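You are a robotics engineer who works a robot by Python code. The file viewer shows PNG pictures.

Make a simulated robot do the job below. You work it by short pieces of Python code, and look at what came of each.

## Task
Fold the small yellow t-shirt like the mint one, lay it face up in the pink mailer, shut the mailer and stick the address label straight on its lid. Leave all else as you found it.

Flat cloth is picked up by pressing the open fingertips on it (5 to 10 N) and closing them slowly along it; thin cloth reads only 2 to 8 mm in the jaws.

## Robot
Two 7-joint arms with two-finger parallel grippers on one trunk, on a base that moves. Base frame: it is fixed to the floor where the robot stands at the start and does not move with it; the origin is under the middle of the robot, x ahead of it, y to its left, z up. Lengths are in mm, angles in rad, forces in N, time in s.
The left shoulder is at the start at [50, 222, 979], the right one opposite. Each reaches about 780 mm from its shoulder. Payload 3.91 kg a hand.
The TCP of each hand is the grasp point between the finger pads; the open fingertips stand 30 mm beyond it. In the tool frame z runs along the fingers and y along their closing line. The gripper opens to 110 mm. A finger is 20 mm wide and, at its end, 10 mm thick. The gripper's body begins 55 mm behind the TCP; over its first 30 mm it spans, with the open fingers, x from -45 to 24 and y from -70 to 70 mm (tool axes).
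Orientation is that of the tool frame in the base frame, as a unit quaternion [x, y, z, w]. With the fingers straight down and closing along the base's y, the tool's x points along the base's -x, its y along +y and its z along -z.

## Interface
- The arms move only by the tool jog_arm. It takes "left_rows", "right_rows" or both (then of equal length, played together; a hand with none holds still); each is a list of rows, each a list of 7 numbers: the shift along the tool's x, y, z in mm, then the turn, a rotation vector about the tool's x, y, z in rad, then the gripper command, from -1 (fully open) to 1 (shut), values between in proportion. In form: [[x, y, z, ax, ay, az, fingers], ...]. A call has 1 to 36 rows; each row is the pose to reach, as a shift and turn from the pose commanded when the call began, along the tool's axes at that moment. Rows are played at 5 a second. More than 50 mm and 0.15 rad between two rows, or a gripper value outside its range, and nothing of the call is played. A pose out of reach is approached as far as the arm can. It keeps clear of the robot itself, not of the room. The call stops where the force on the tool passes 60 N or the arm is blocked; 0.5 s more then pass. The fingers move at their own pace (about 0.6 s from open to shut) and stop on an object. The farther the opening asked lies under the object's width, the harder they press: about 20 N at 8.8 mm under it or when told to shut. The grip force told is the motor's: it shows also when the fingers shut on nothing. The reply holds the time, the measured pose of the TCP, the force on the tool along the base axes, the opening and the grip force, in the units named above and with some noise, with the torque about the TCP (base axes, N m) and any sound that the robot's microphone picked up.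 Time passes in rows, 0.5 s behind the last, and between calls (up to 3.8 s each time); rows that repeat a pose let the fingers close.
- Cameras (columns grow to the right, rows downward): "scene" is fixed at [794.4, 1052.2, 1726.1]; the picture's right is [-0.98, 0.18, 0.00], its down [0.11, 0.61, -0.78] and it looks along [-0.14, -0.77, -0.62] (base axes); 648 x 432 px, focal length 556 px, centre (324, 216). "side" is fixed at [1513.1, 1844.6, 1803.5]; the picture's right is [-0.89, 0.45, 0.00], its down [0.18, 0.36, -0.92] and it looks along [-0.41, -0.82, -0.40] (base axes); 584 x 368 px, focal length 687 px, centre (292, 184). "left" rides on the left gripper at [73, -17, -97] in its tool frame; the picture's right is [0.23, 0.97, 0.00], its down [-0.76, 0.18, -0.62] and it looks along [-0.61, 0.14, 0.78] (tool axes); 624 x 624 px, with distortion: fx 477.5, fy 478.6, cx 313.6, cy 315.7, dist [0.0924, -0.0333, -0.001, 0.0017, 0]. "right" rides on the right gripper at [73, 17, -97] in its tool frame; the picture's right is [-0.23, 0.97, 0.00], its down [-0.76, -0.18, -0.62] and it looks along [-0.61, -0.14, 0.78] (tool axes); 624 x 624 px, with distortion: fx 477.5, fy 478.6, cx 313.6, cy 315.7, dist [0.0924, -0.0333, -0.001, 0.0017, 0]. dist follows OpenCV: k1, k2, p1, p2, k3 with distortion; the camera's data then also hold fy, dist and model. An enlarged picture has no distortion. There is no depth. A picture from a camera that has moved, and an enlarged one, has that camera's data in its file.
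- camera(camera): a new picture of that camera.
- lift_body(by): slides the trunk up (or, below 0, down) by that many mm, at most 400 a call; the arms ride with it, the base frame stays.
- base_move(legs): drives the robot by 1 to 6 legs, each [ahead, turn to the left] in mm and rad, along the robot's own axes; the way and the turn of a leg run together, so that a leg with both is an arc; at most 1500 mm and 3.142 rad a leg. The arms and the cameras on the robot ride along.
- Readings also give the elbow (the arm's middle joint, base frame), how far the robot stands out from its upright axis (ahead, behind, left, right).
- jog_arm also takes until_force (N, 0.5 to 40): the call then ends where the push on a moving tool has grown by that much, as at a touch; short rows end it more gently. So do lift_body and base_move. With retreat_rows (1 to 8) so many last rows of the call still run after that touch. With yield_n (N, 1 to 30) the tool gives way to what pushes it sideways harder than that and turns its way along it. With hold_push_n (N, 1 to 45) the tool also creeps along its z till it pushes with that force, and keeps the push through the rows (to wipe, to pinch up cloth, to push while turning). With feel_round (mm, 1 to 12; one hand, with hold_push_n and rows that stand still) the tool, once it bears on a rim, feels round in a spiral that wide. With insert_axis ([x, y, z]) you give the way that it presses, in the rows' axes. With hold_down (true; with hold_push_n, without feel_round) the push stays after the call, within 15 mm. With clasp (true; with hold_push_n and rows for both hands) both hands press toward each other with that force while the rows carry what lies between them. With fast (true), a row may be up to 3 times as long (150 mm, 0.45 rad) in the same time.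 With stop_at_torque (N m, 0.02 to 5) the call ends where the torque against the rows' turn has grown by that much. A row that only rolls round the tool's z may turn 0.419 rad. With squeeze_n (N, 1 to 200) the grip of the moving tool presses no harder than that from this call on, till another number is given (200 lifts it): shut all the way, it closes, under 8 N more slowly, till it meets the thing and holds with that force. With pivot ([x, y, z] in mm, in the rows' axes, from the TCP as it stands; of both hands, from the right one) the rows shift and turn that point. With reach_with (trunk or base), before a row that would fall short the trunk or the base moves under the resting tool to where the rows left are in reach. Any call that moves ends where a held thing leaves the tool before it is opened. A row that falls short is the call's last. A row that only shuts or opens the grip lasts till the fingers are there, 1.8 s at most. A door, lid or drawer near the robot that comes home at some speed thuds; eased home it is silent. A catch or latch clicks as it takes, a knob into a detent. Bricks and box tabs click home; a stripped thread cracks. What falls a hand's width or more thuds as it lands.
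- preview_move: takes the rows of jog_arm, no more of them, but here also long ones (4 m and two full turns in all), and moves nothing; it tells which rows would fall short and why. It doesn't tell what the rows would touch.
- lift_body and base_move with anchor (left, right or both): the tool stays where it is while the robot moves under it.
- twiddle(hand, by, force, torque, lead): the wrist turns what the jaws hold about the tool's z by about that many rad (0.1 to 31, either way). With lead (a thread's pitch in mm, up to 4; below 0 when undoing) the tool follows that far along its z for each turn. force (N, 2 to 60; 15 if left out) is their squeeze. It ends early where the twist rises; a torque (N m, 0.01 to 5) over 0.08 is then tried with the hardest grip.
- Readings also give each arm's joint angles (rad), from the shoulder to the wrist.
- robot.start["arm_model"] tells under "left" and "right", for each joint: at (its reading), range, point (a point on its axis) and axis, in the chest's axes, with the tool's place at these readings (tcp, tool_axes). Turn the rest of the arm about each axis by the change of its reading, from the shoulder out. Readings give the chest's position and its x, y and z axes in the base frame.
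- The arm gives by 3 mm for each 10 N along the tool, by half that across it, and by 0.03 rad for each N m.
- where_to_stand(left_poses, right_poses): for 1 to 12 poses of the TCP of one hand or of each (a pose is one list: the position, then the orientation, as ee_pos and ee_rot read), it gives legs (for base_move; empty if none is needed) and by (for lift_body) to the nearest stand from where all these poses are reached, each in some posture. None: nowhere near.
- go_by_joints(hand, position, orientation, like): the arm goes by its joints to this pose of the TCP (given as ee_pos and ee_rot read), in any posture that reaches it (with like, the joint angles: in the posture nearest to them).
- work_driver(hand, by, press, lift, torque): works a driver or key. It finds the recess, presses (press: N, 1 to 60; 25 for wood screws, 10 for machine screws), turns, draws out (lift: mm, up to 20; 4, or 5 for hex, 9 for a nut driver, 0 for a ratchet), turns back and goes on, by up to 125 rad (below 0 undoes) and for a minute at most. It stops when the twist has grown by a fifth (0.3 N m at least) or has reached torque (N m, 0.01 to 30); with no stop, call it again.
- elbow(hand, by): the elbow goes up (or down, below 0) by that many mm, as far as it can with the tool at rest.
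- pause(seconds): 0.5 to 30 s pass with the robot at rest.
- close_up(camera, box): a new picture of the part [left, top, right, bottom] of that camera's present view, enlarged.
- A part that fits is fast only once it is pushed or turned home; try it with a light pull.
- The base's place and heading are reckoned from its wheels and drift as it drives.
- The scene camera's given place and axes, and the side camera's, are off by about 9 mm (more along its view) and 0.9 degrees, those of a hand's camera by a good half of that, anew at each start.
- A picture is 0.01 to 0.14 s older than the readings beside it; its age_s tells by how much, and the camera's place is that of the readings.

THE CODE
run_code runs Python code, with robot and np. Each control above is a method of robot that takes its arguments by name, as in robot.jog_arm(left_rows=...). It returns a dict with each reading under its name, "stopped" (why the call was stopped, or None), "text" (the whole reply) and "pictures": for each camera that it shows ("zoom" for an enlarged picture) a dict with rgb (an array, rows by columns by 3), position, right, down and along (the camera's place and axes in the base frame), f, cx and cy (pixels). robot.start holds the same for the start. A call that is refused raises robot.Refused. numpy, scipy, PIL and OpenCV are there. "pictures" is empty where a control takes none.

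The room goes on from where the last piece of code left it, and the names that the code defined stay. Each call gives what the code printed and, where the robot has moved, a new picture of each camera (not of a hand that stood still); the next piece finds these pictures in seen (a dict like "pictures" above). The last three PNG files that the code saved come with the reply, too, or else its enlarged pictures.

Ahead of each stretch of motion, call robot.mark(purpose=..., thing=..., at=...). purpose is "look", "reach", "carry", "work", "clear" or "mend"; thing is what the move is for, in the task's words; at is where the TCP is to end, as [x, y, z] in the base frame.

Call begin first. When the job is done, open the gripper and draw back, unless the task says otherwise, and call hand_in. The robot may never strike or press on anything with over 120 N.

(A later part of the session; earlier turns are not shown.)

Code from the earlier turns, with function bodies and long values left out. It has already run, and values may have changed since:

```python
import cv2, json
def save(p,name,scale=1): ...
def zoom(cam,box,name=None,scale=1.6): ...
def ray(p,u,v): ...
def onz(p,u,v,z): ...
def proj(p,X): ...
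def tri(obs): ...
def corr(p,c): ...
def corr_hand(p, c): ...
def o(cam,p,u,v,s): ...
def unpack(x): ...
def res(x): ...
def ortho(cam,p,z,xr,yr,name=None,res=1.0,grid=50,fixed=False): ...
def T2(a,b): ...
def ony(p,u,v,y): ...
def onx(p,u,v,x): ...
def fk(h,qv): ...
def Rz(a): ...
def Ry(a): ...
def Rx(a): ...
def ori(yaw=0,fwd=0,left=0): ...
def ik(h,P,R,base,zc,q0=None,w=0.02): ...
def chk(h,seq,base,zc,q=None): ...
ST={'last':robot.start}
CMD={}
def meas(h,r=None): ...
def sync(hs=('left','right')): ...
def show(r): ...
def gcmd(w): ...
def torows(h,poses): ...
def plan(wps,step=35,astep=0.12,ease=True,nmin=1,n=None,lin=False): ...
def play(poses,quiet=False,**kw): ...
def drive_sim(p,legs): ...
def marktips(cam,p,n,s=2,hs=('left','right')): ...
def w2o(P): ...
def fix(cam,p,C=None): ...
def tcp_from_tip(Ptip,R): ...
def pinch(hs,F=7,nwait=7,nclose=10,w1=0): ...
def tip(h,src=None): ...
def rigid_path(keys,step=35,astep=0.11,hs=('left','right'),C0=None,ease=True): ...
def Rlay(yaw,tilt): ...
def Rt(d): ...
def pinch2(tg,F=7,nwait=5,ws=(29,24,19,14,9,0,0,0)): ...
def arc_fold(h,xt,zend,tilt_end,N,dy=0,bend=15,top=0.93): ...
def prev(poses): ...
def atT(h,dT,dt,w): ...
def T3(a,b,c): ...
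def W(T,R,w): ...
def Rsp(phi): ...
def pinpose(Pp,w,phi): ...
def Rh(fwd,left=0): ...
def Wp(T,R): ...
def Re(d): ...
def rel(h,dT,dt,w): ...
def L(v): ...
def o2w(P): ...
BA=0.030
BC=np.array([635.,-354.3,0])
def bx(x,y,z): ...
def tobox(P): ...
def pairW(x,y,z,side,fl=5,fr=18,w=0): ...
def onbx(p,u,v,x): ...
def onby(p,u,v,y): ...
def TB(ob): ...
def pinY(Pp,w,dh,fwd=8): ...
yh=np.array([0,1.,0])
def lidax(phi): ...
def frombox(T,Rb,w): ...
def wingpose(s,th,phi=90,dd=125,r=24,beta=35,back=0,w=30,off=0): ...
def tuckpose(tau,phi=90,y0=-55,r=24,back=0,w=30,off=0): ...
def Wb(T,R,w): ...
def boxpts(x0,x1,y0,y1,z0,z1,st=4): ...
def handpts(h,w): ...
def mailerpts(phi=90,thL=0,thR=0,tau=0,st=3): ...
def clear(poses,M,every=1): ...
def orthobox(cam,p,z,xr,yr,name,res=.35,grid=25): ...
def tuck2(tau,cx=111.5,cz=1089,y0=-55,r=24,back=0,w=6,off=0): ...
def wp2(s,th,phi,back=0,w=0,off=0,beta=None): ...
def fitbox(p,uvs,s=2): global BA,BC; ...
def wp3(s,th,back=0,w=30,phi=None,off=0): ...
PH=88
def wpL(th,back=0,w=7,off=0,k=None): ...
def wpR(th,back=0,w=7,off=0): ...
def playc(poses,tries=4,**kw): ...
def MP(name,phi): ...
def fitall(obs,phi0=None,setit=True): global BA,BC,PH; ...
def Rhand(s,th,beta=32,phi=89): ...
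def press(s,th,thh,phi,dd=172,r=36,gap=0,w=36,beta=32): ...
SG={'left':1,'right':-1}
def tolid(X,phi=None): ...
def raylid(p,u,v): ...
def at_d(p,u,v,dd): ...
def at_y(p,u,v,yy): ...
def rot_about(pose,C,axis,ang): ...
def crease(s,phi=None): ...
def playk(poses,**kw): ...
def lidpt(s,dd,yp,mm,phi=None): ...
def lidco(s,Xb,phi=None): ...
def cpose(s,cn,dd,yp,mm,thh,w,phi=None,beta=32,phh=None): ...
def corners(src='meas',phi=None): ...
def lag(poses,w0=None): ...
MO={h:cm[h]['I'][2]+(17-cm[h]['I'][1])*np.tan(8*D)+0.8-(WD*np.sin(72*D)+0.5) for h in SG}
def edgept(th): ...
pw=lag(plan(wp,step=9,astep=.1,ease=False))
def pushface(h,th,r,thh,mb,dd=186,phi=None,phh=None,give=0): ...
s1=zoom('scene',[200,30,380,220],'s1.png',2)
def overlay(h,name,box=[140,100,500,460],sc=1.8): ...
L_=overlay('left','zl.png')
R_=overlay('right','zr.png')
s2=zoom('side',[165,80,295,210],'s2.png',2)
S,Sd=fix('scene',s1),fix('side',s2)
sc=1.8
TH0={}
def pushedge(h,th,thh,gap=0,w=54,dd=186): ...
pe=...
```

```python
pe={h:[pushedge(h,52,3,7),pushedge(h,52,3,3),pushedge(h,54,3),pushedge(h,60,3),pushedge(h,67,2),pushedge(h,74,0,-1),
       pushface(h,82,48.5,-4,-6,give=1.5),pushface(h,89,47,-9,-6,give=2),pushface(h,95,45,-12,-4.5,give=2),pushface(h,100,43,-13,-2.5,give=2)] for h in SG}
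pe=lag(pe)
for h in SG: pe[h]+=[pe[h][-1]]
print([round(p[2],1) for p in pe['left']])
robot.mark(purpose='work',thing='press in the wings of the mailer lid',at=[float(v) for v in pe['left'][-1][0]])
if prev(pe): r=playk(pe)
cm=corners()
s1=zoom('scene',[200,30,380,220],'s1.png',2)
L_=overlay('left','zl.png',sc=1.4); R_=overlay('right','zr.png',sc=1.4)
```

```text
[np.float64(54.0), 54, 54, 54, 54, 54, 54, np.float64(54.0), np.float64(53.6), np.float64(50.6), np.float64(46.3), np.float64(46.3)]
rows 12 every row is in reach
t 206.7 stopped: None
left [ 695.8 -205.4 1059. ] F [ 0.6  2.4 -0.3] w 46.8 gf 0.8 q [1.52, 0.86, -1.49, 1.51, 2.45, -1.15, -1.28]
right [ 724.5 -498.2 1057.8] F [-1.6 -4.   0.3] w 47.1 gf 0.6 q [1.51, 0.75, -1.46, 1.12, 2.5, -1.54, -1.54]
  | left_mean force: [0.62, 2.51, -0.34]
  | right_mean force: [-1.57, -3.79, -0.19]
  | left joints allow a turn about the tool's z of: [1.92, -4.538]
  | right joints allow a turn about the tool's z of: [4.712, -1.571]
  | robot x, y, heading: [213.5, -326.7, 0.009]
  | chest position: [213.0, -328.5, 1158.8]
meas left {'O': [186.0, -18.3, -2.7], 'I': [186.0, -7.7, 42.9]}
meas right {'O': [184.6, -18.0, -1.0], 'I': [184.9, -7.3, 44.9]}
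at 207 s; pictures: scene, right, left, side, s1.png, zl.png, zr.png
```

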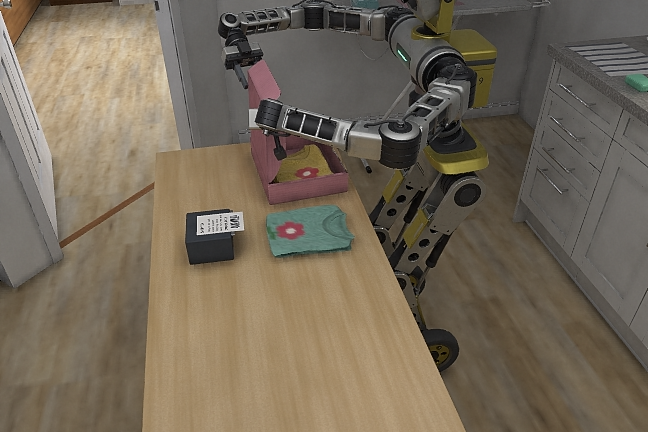

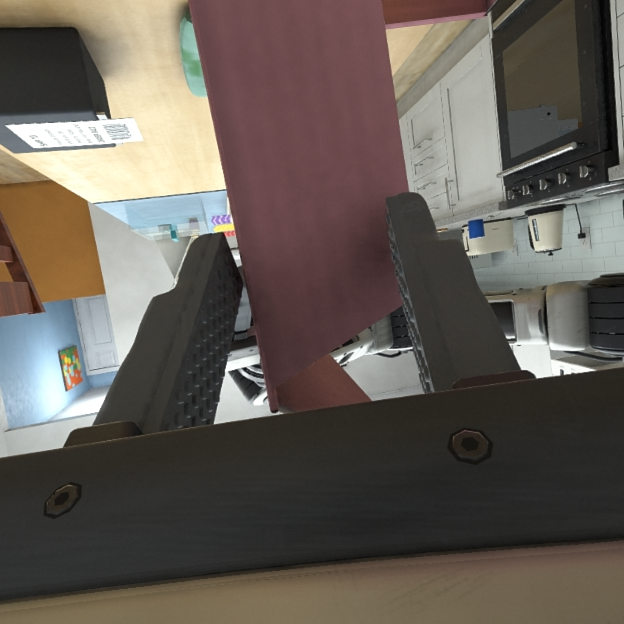

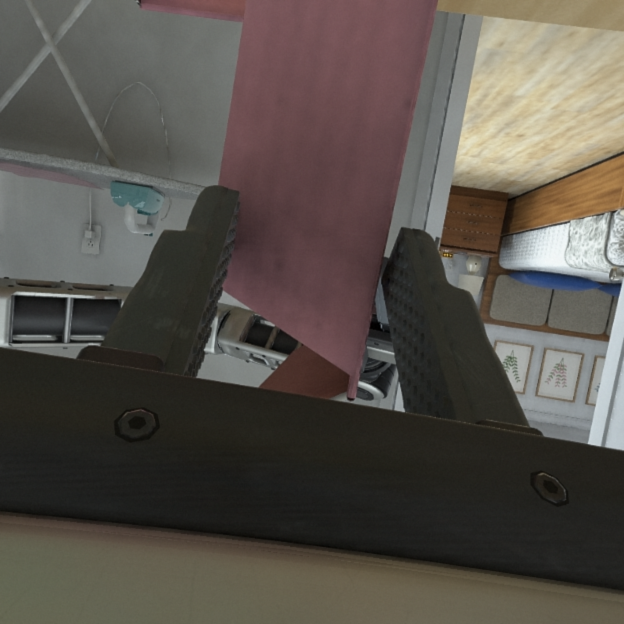

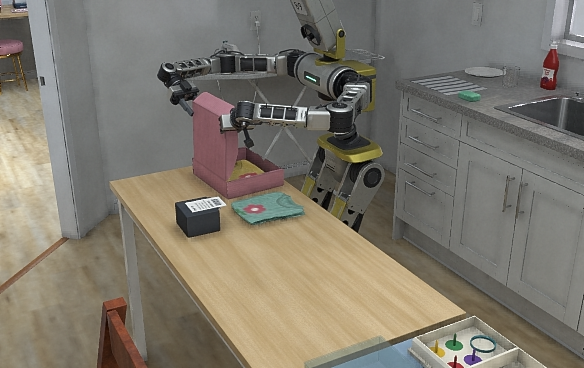

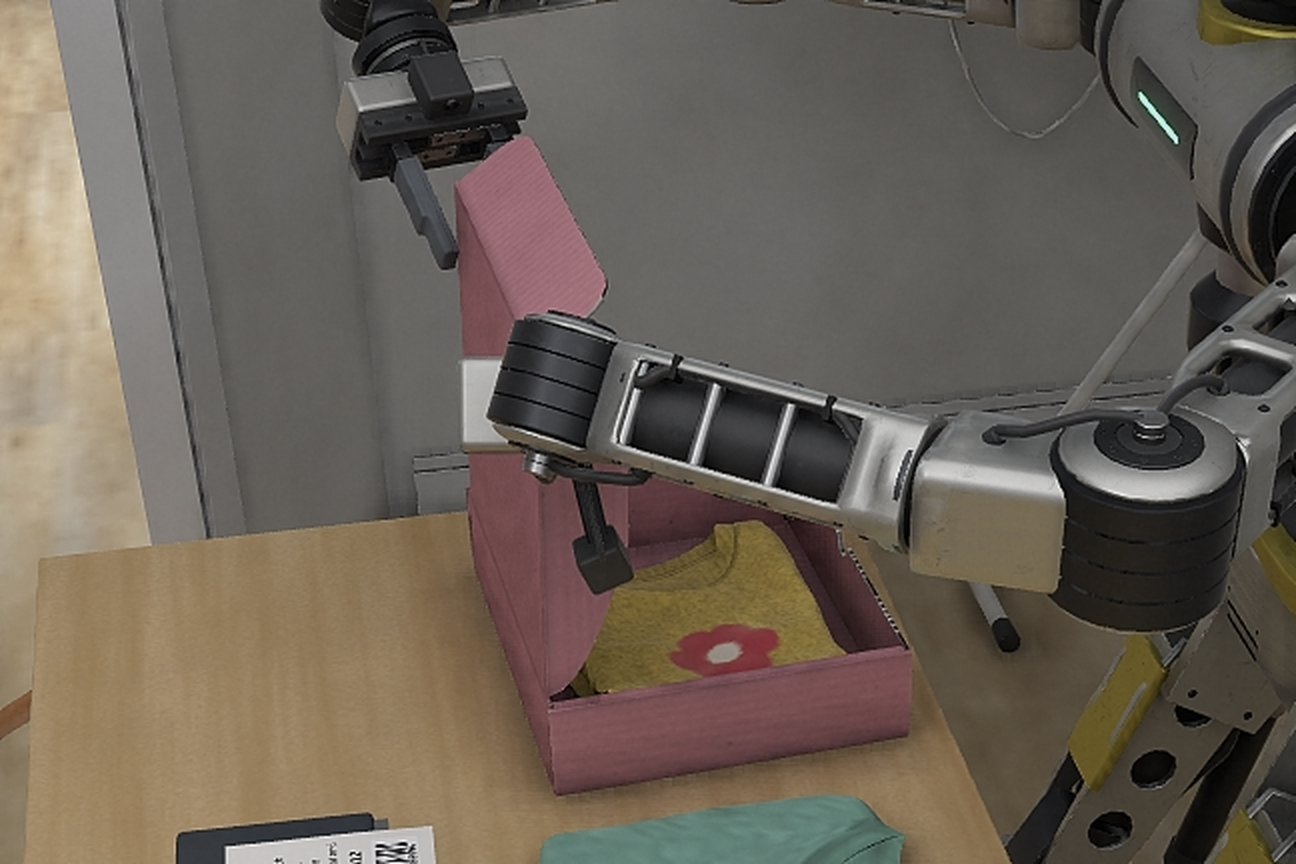

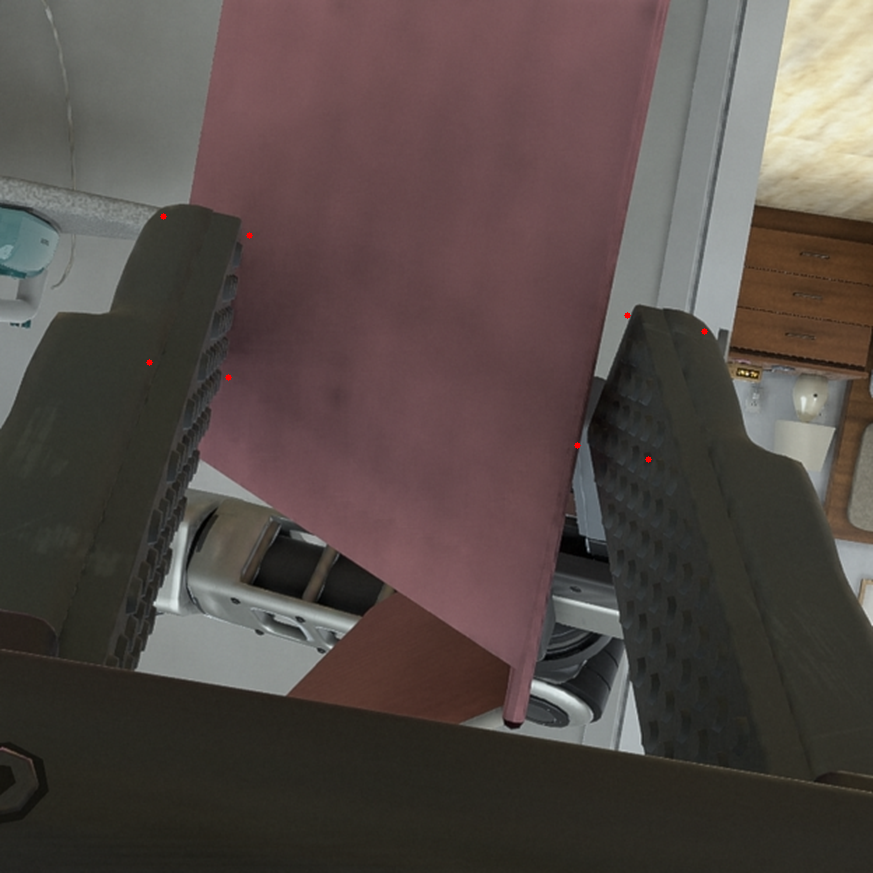

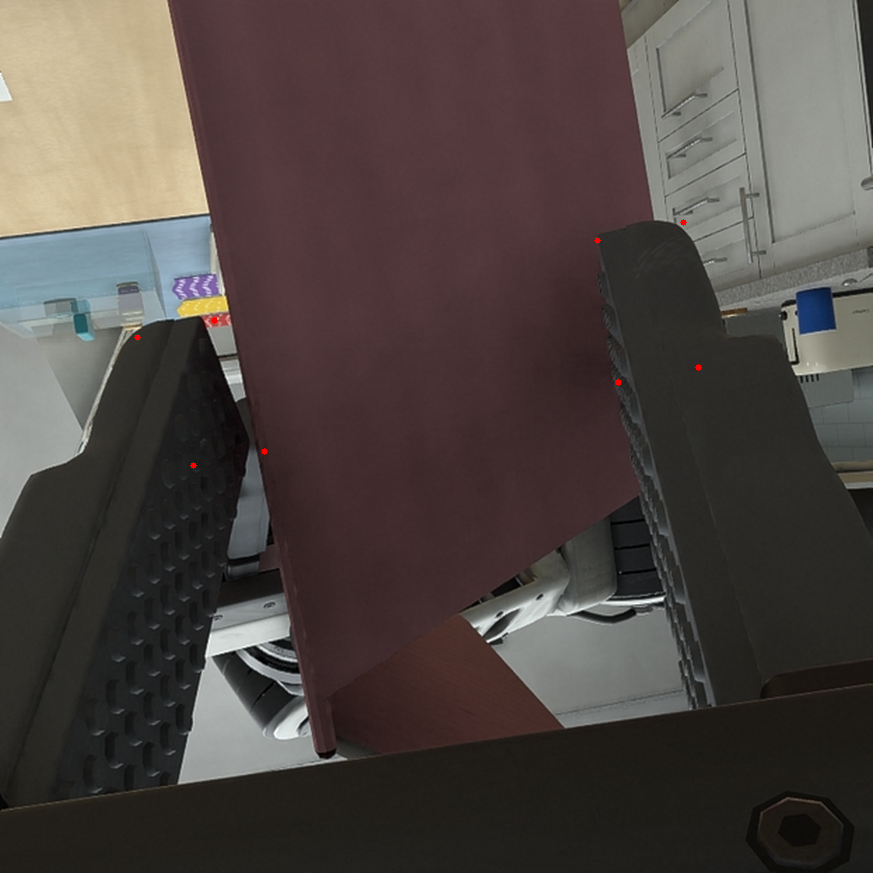

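```python
seq=[(108,-12),(118,-11),(129,-9),(140,-7),(151,-5),(160,-4),(165,-3),(165,-3),(165,-3),(157,-4),(146,-6),(134,-8),(122,-10),(110,-12),(100,-13),(93,-13)]
po={h:[pushface(h,a,42,b,-2.2,give=(1.5 if i<9 else 0)) for i,(a,b) in enumerate(seq)] for h in SG}
po=lag(po)
for h in SG: po[h]+=[po[h][-1]]
print([round(float(p[2]),1) for p in po['left']])
robot.mark(purpose='work',thing='crease the wings of the mailer lid',at=[float(v) for v in po['left'][7][0]])
if prev(po):
    r=playk({h:po[h][:9] for h in SG})
    cm=corners()
s1=zoom('scene',[200,30,380,220],'s1.png',1.5)
```

```text
[46.3, 43.6, 40.7, 36.2, 30.6, 24.0, 18.0, 14.5, 14.5, 14.5, 20.0, 27.1, 33.8, 39.2, 43.1, 45.0, 45.4, 45.4]
rows 18 every row is in reach
t 209.2 stopped: None
left [ 709.  -232.3 1059.8] F [-0.4  2.6  0.2] w 15.3 gf 1.8 q [1.54, 0.85, -1.52, 1.6, 2.36, -0.92, -1.09]
right [ 731.9 -469.1 1057.7] F [ 0.3 -3.8 -2. ] w 15.3 gf 2.2 q [1.52, 0.8, -1.49, 1.28, 2.49, -1.28, -1.39]
  | left_mean force: [-0.4, 2.56, 0.26]
  | right_mean force: [0.29, -3.98, -2.06]
  | left joints allow a turn about the tool's z of: [2.094, -4.363]
  | right joints allow a turn about the tool's z of: [4.538, -1.745]
  | robot x, y, heading: [213.5, -326.7, 0.009]
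  | chest position: [213.1, -328.4, 1160.0]
meas left {'O': [186.2, -42.3, -3.2], 'I': [186.2, -41.5, 12.0]}
meas right {'O': [184.0, -42.0, -1.5], 'I': [184.1, -41.2, 13.8]}
at 209 s; pictures: scene, right, left, side, s1.png
```

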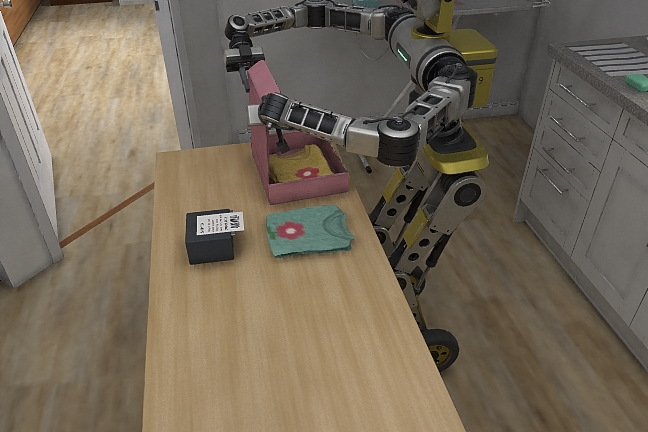

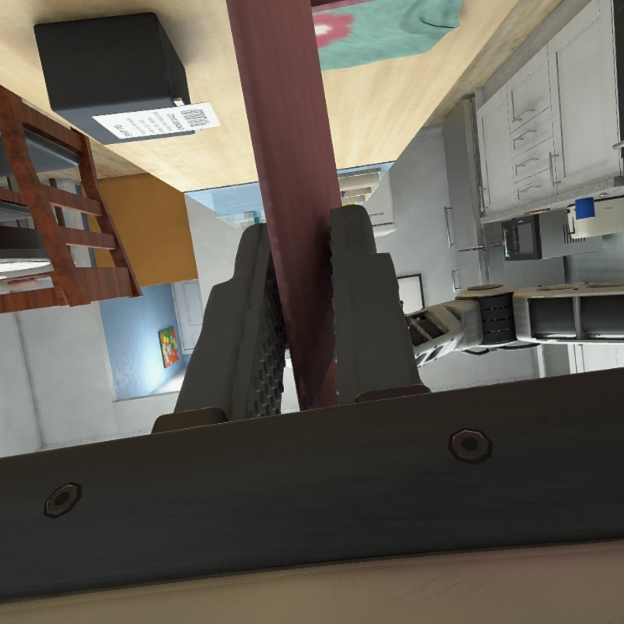

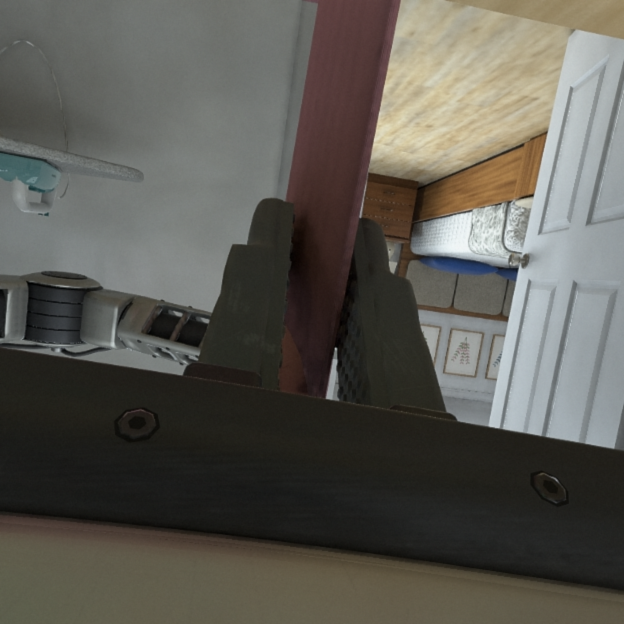

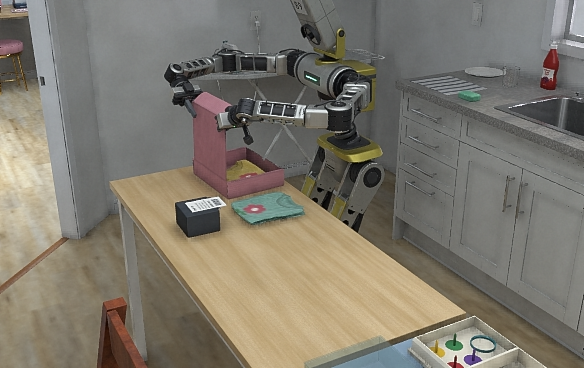

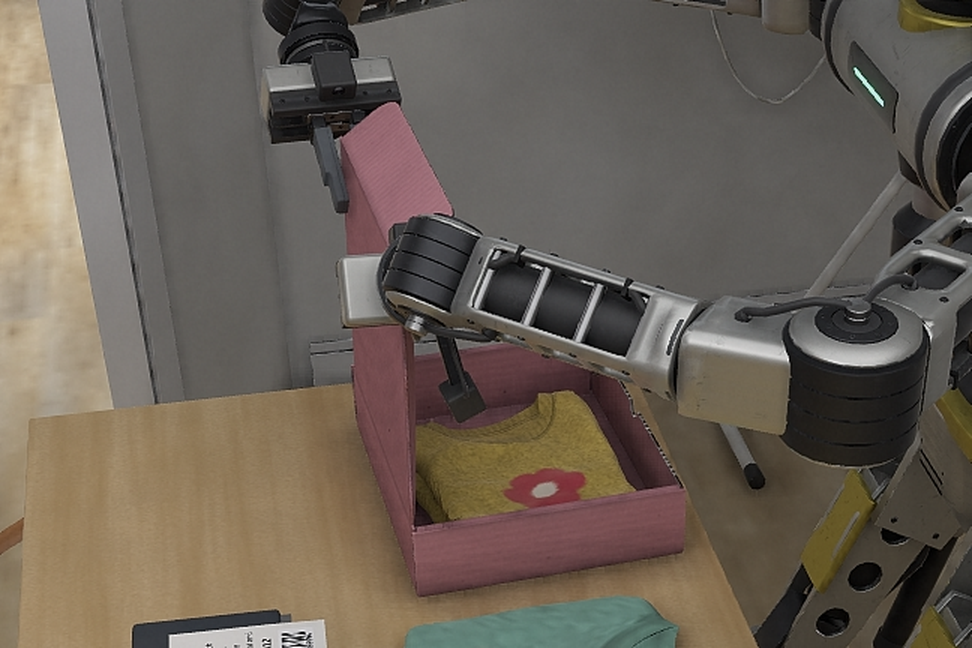

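```python
r=playk({h:po[h][9:] for h in SG})
cm=corners()
s1=zoom('scene',[200,30,380,220],'s1.png',2)
s2=zoom('side',[165,80,295,210],'s2.png',2)
```

```text
t 211.2 stopped: None
left [ 695.7 -198.  1059.6] F [ 0.8  1.4 -0.7] w 43.5 gf 0.2 q [1.54, 0.87, -1.51, 1.51, 2.47, -1.15, -1.3]
right [ 725.7 -505.7 1057.8] F [-0.4 -0.7 -1.1] w 43.2 gf 0.1 q [1.52, 0.76, -1.46, 1.11, 2.5, -1.55, -1.55]
  | left_mean force: [0.56, 0.04, -0.17]
  | right_mean force: [0.05, -0.49, -0.37]
  | left joints allow a turn about the tool's z of: [1.92, -4.538]
  | right joints allow a turn about the tool's z of: [4.712, -1.571]
  | robot x, y, heading: [213.5, -326.7, 0.009]
  | chest position: [213.0, -328.5, 1157.5]
meas left {'O': [186.6, -10.5, -2.0], 'I': [186.5, -0.8, 40.4]}
meas right {'O': [184.7, -9.9, 0.2], 'I': [184.8, -0.4, 42.4]}
at 211 s; pictures: scene, right, left, side, s1.png, s2.png
```

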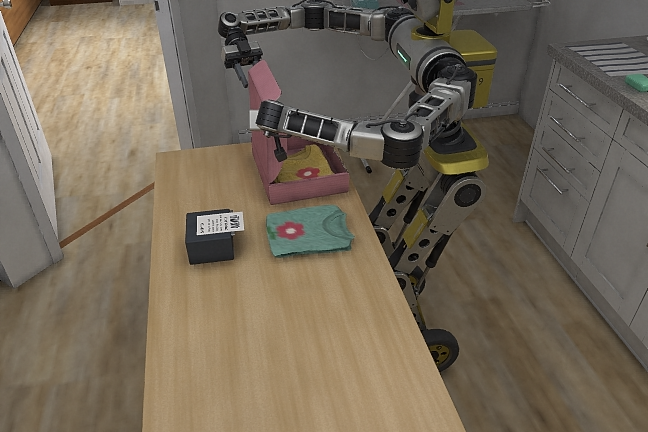

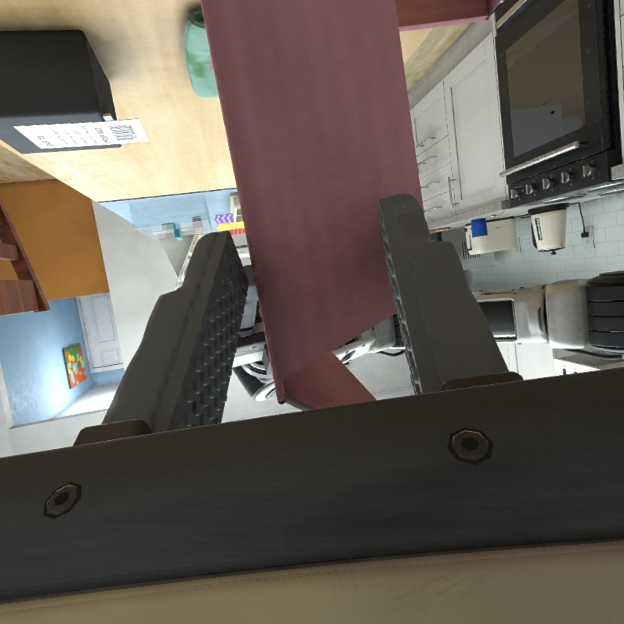

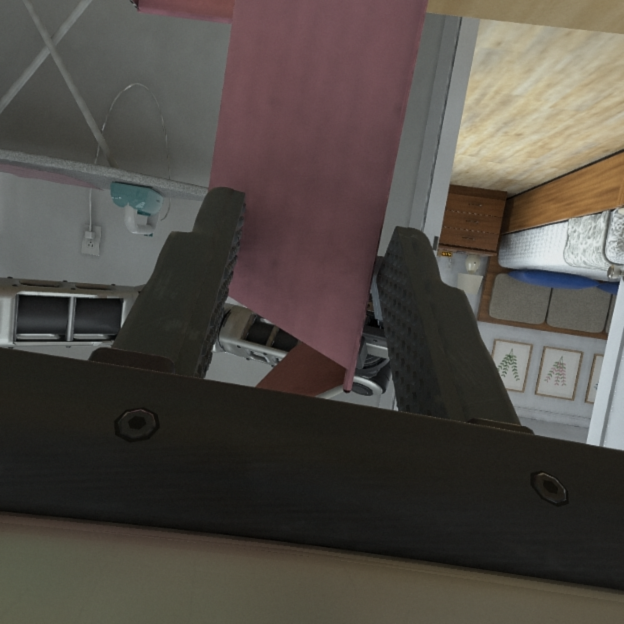

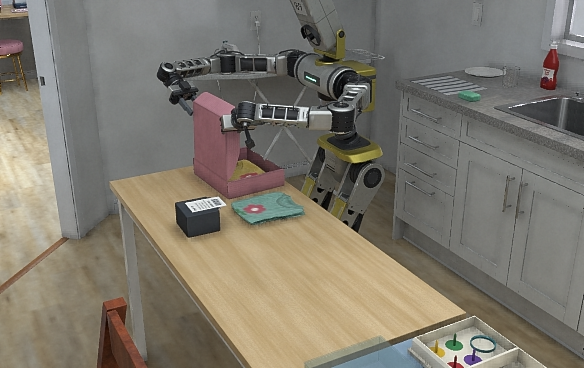

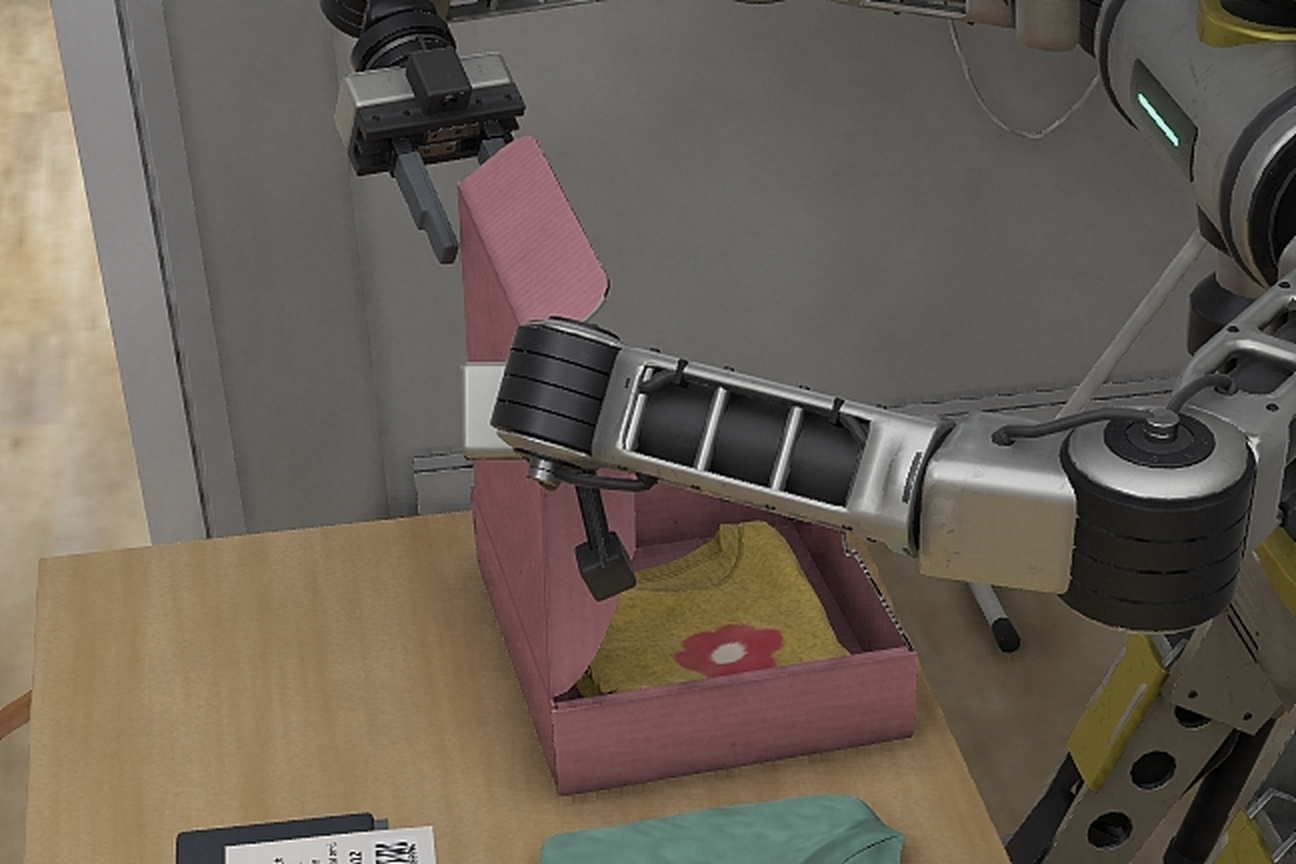

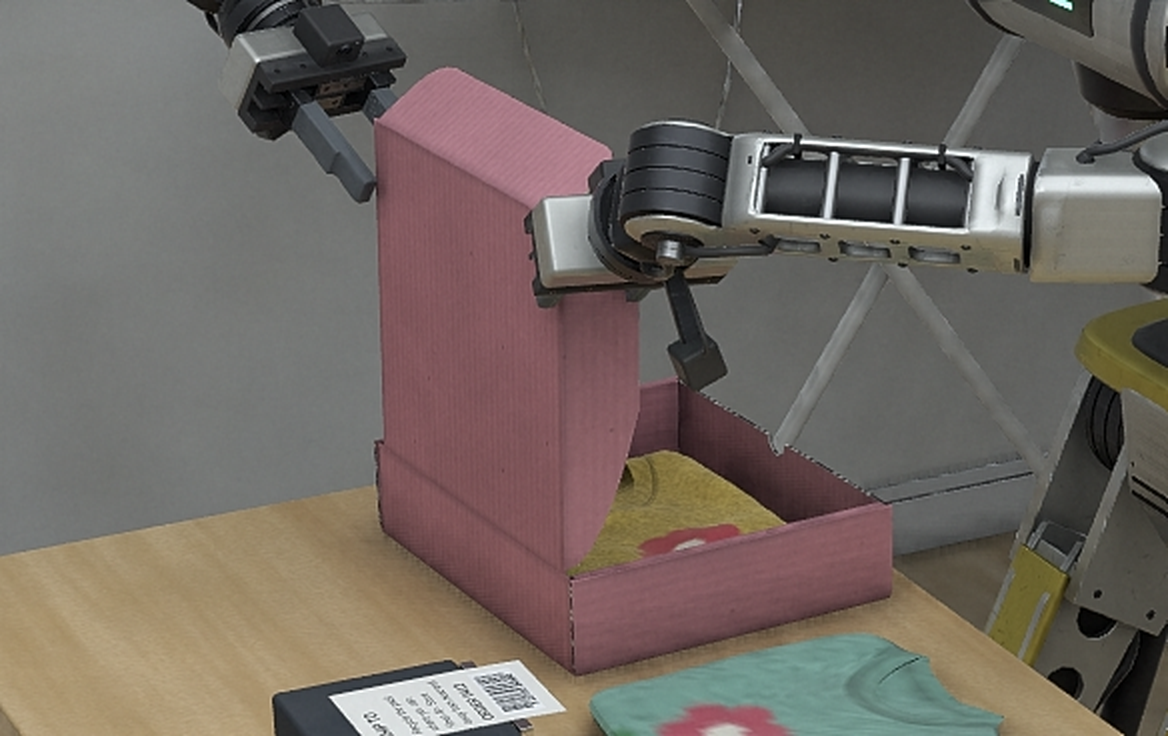

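```python
z1=zoom('scene',[255,140,315,195],'z1.png',2)
z2=zoom('side',[212,135,262,185],'z2.png',2)
L_=overlay('left','zl.png',[150,120,450,420],sc=1.8)
```

```text
at 211 s; pictures: z1.png, z2.png, zl.png
```

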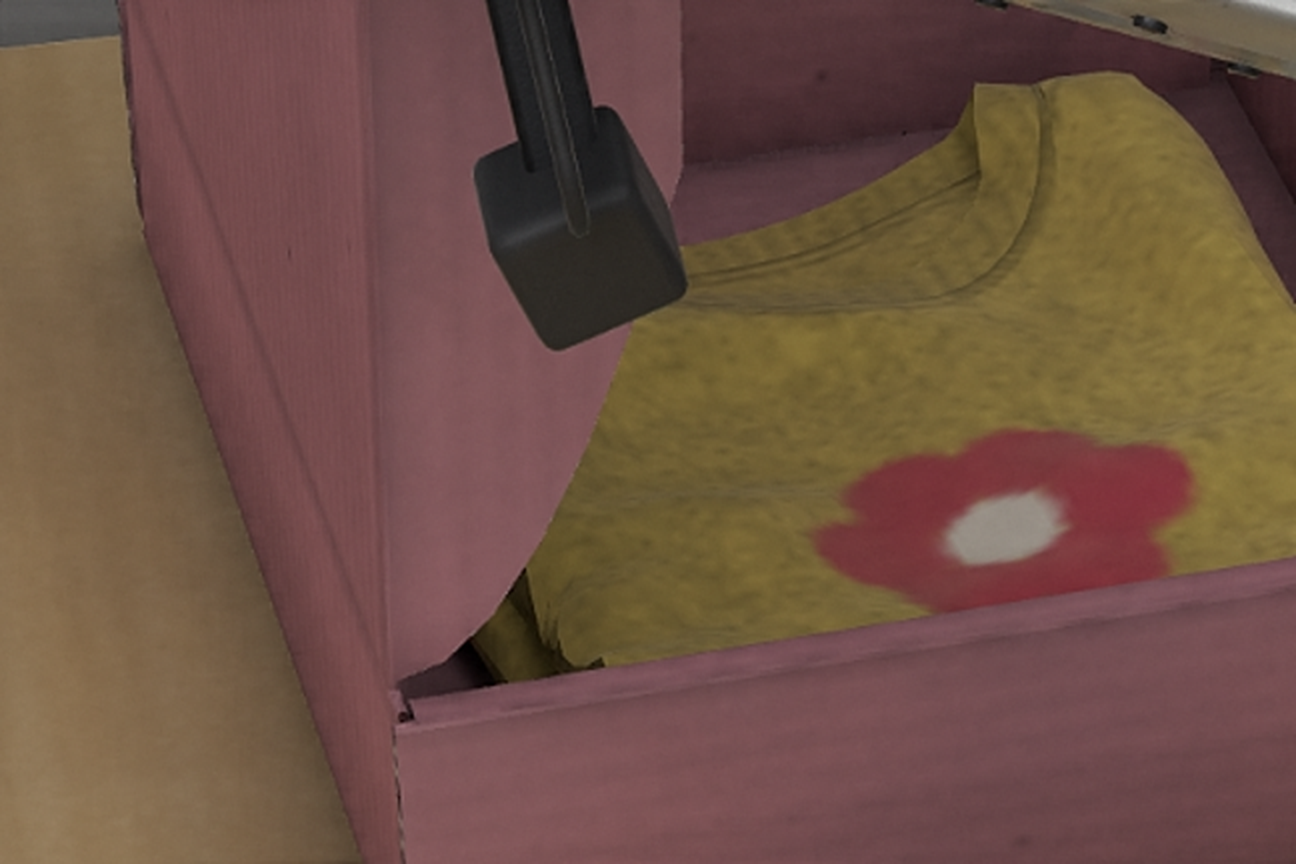

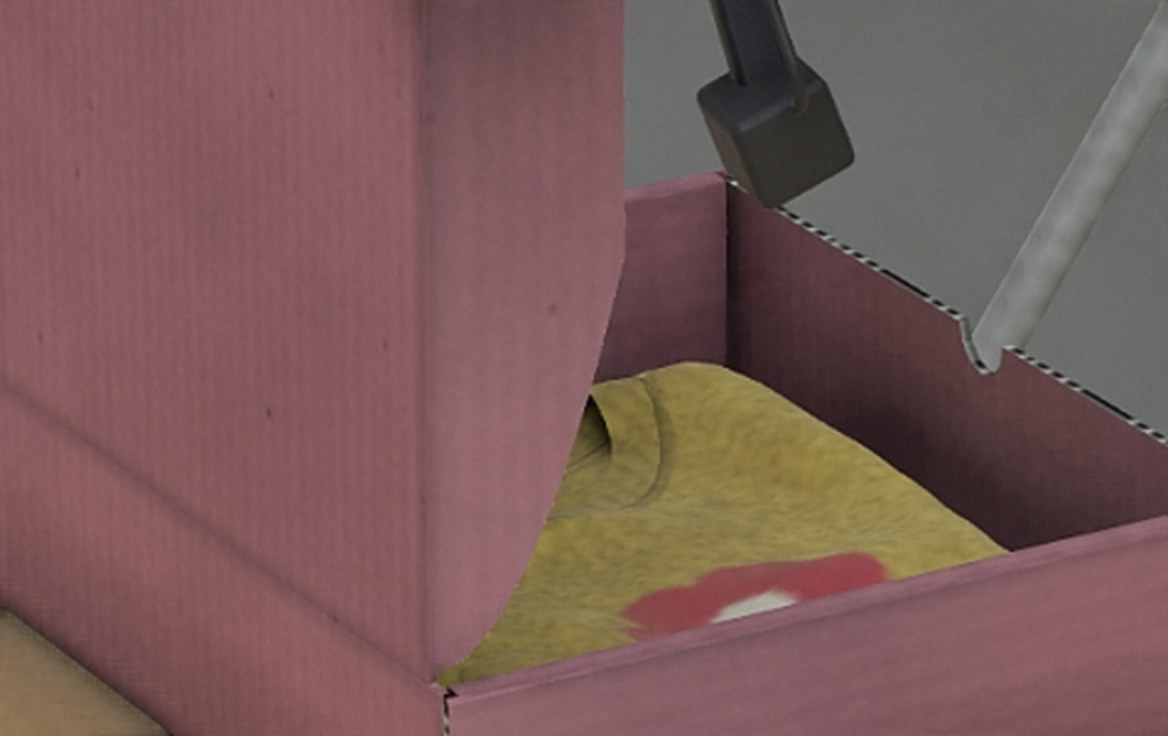

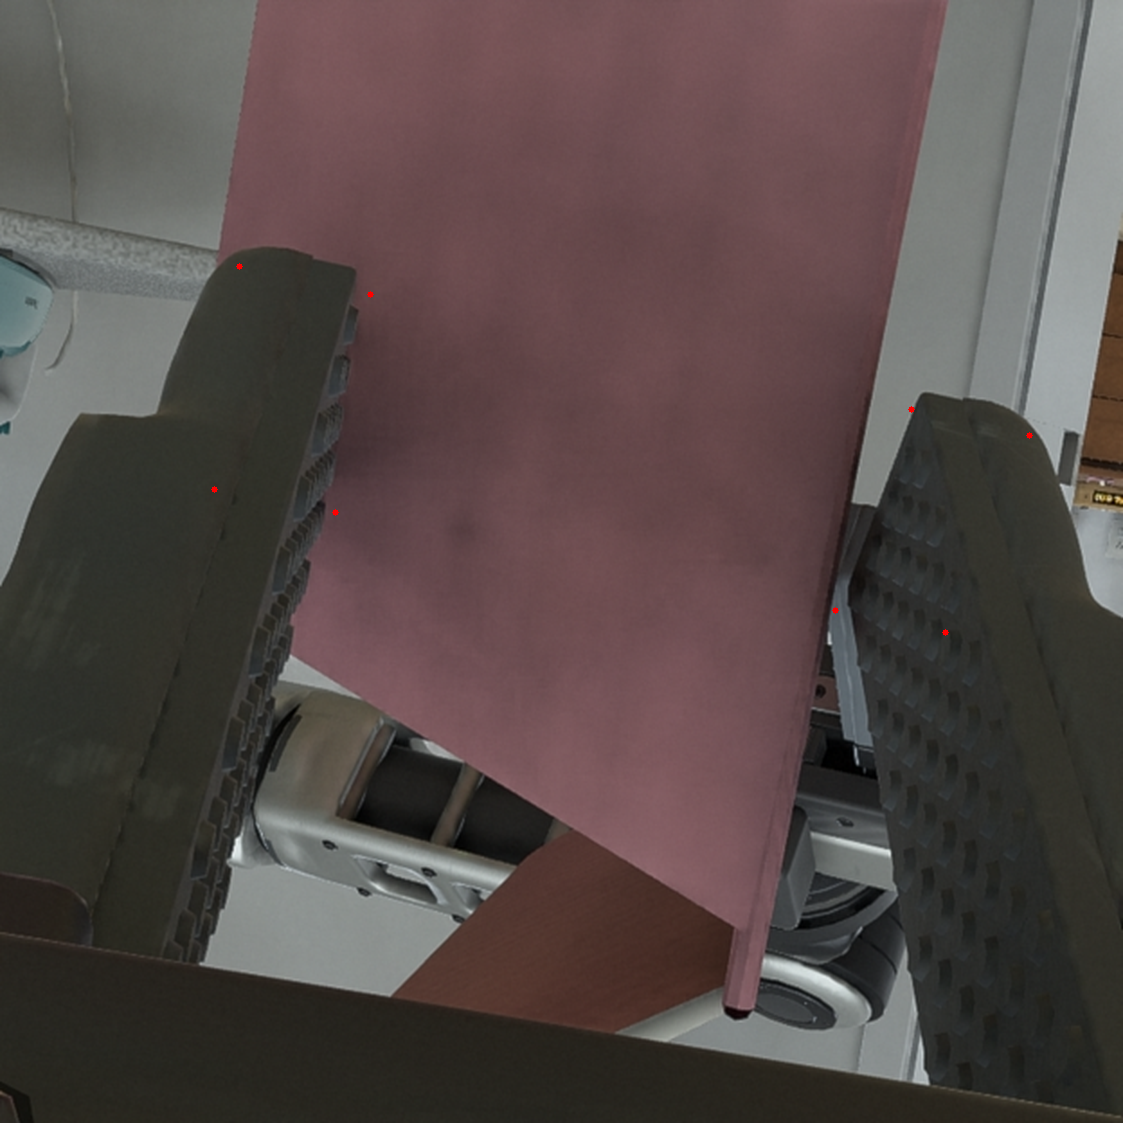

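```python
S,Sd=fix('scene',s1),fix('side',s2); Z1,Z2=fix('scene',z1),fix('side',z2)
BCp,BAp,PHp=BC.copy(),BA,PH
fitall([(S,'FLb',914,735),(S,'BLb',561,795),(Sd,'FRt',678,378),(Sd,'FLb',891,597),(S,'tR',458,183),(Sd,'tR',374,120),(Z1,'BRb',146,240)])
for nm,a,b in(('taper',(682,177),(625,258)),('root',(444,661),(462,661)),('root0',(395,683),(437,674))):
    X,e=TB([(Z1,a[0]/2,a[1]/2),(Z2,b[0]/2,b[1]/2)]); print(nm,tolid(X).round(1),e)
cm=corners()
```

```text
fit [615.9341, -356.577, 0.0987, 88.3038] {'FLb0': 0.3, 'BLb1': 0.4, 'FRt2': 0.7, 'FLb3': 1.0, 'tR4': 1.1, 'tR5': 1.0, 'BRb6': 1.5}
taper [ 95.5 128.9  53.4] [0.6, 0.6]
root [  1.5 126.4   9.8] [0.1, 0.1]
root0 [  2.5 132.7  -0.1] [0.0, 0.0]
meas left {'O': [186.6, -11.6, -1.4], 'I': [185.7, -2.1, 41.1]}
meas right {'O': [184.6, -8.8, -0.5], 'I': [184.0, 0.9, 41.6]}
at 211 s; pictures: none, as the robot has not moved
```

```python
pq={}
for h,s in SG.items():
    P,R=CMD[h]; yw=Rz(BA)@yh; mw=Rz(BA)@lidax(PH)[1]
    pq[h]=[(P+s*yw*k-mw*k*.1,R,47.5) for k in(3,6,8,8)]
robot.mark(purpose='clear',thing='wings of the mailer lid',at=[float(v) for v in pq['left'][-1][0]])
r=playk(pq)
cm=corners()
z1=zoom('scene',[255,140,315,195],'z1.png',2)
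z2=zoom('side',[212,135,262,185],'z2.png',2)
```

```text
t 212.4 stopped: None
left [ 695.7 -190.8 1059.1] F [ 1.3 -2.7 -0.5] w 47.4 gf 0.0 q [1.53, 0.89, -1.5, 1.5, 2.47, -1.17, -1.31]
right [ 726.8 -513.  1057.1] F [ 0.4  1.1 -1.4] w 47.4 gf 0.0 q [1.53, 0.77, -1.49, 1.09, 2.52, -1.56, -1.58]
  | left joints allow a turn about the tool's z of: [1.92, -4.538]
  | right joints allow a turn about the tool's z of: [4.712, -1.571]
  | robot x, y, heading: [213.5, -326.7, 0.009]
  | chest position: [213.0, -328.5, 1159.2]
meas left {'O': [186.1, -4.8, -4.0], 'I': [185.1, 5.5, 42.3]}
meas right {'O': [183.9, -1.9, -2.9], 'I': [183.2, 8.7, 43.3]}
at 212 s; pictures: scene, right, left, side, z1.png, z2.png
```

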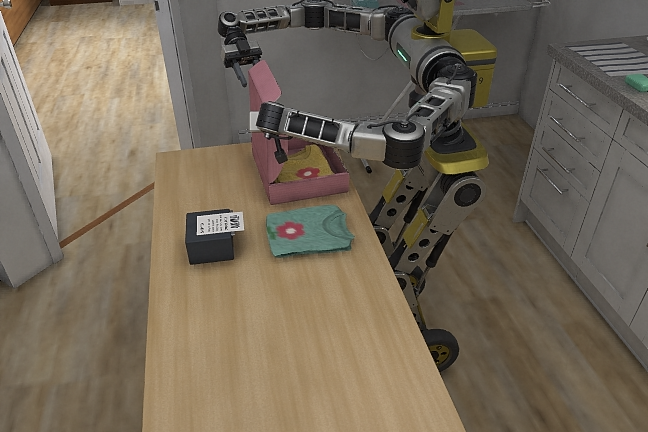

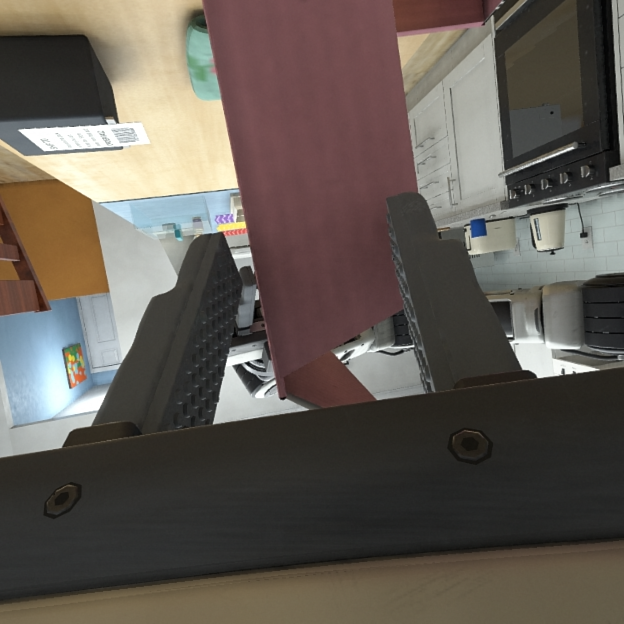

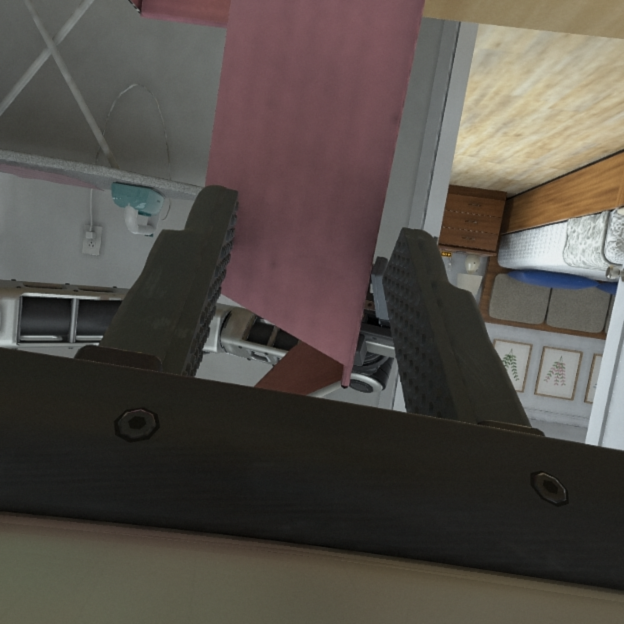

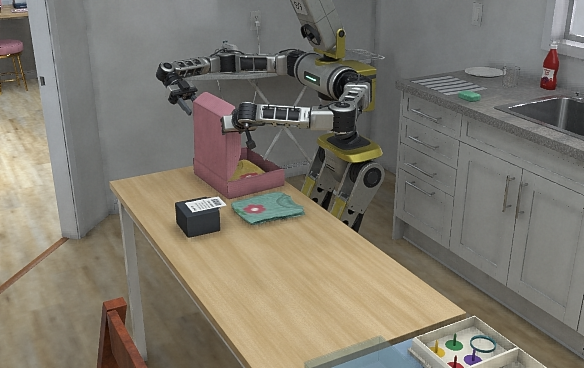

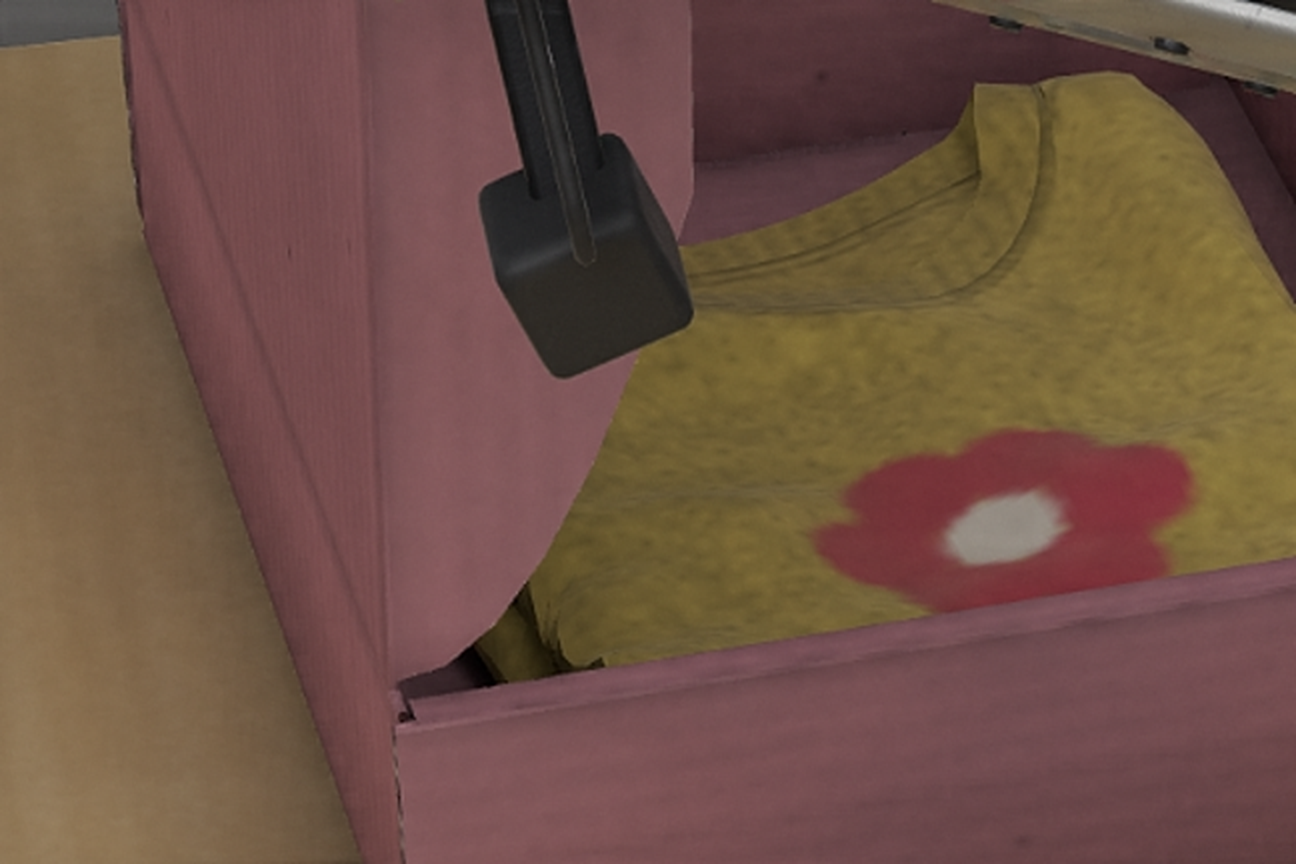

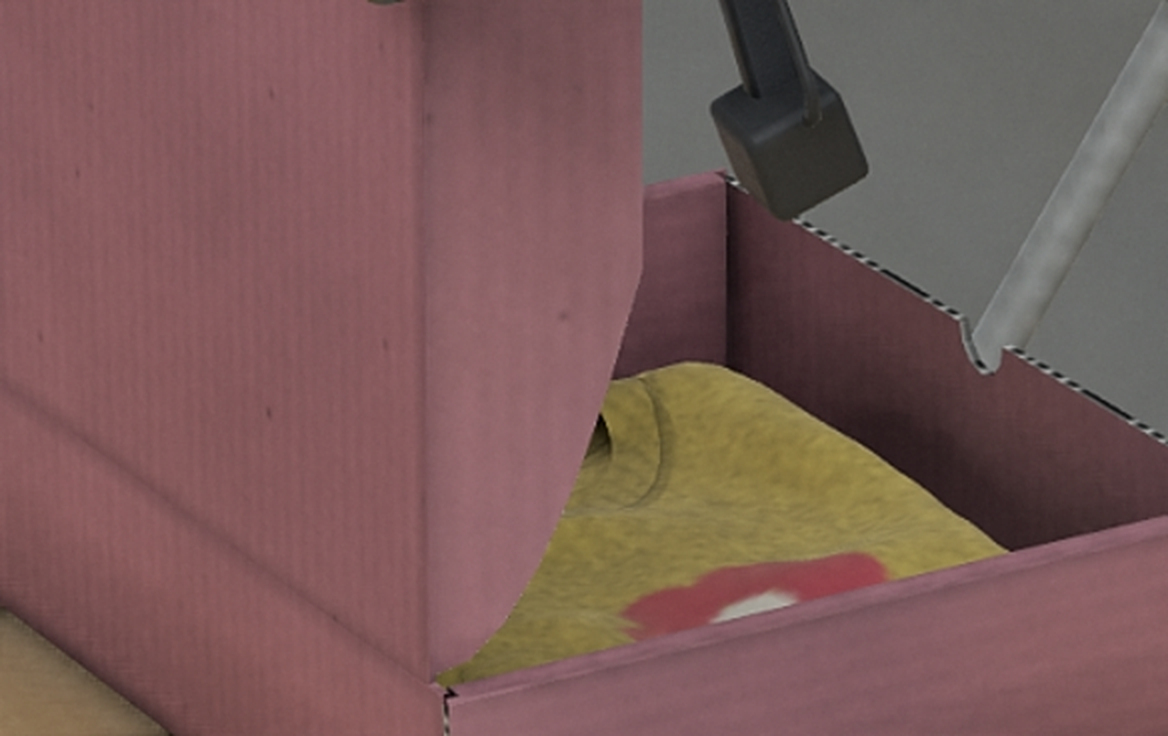

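```python
Z1b,Z2b=fix('scene',z1),fix('side',z2)
X,e=TB([(Z1b,693/2,197/2),(Z2b,642/2,270/2)]); print(tolid(X).round(1),e)
L_=overlay('left','zl.png',[150,120,450,420],sc=1.6); R_=overlay('right','zr.png',[190,120,490,420],sc=1.6)
print(ST['last']['left_wrist_force'],ST['last']['right_wrist_force'])
```

```text
[ 94.8 135.5  54. ] [0.2, 0.2]
[1.3, -2.7, -0.5] [0.4, 1.1, -1.4]
at 212 s; pictures: zl.png, zr.png
```

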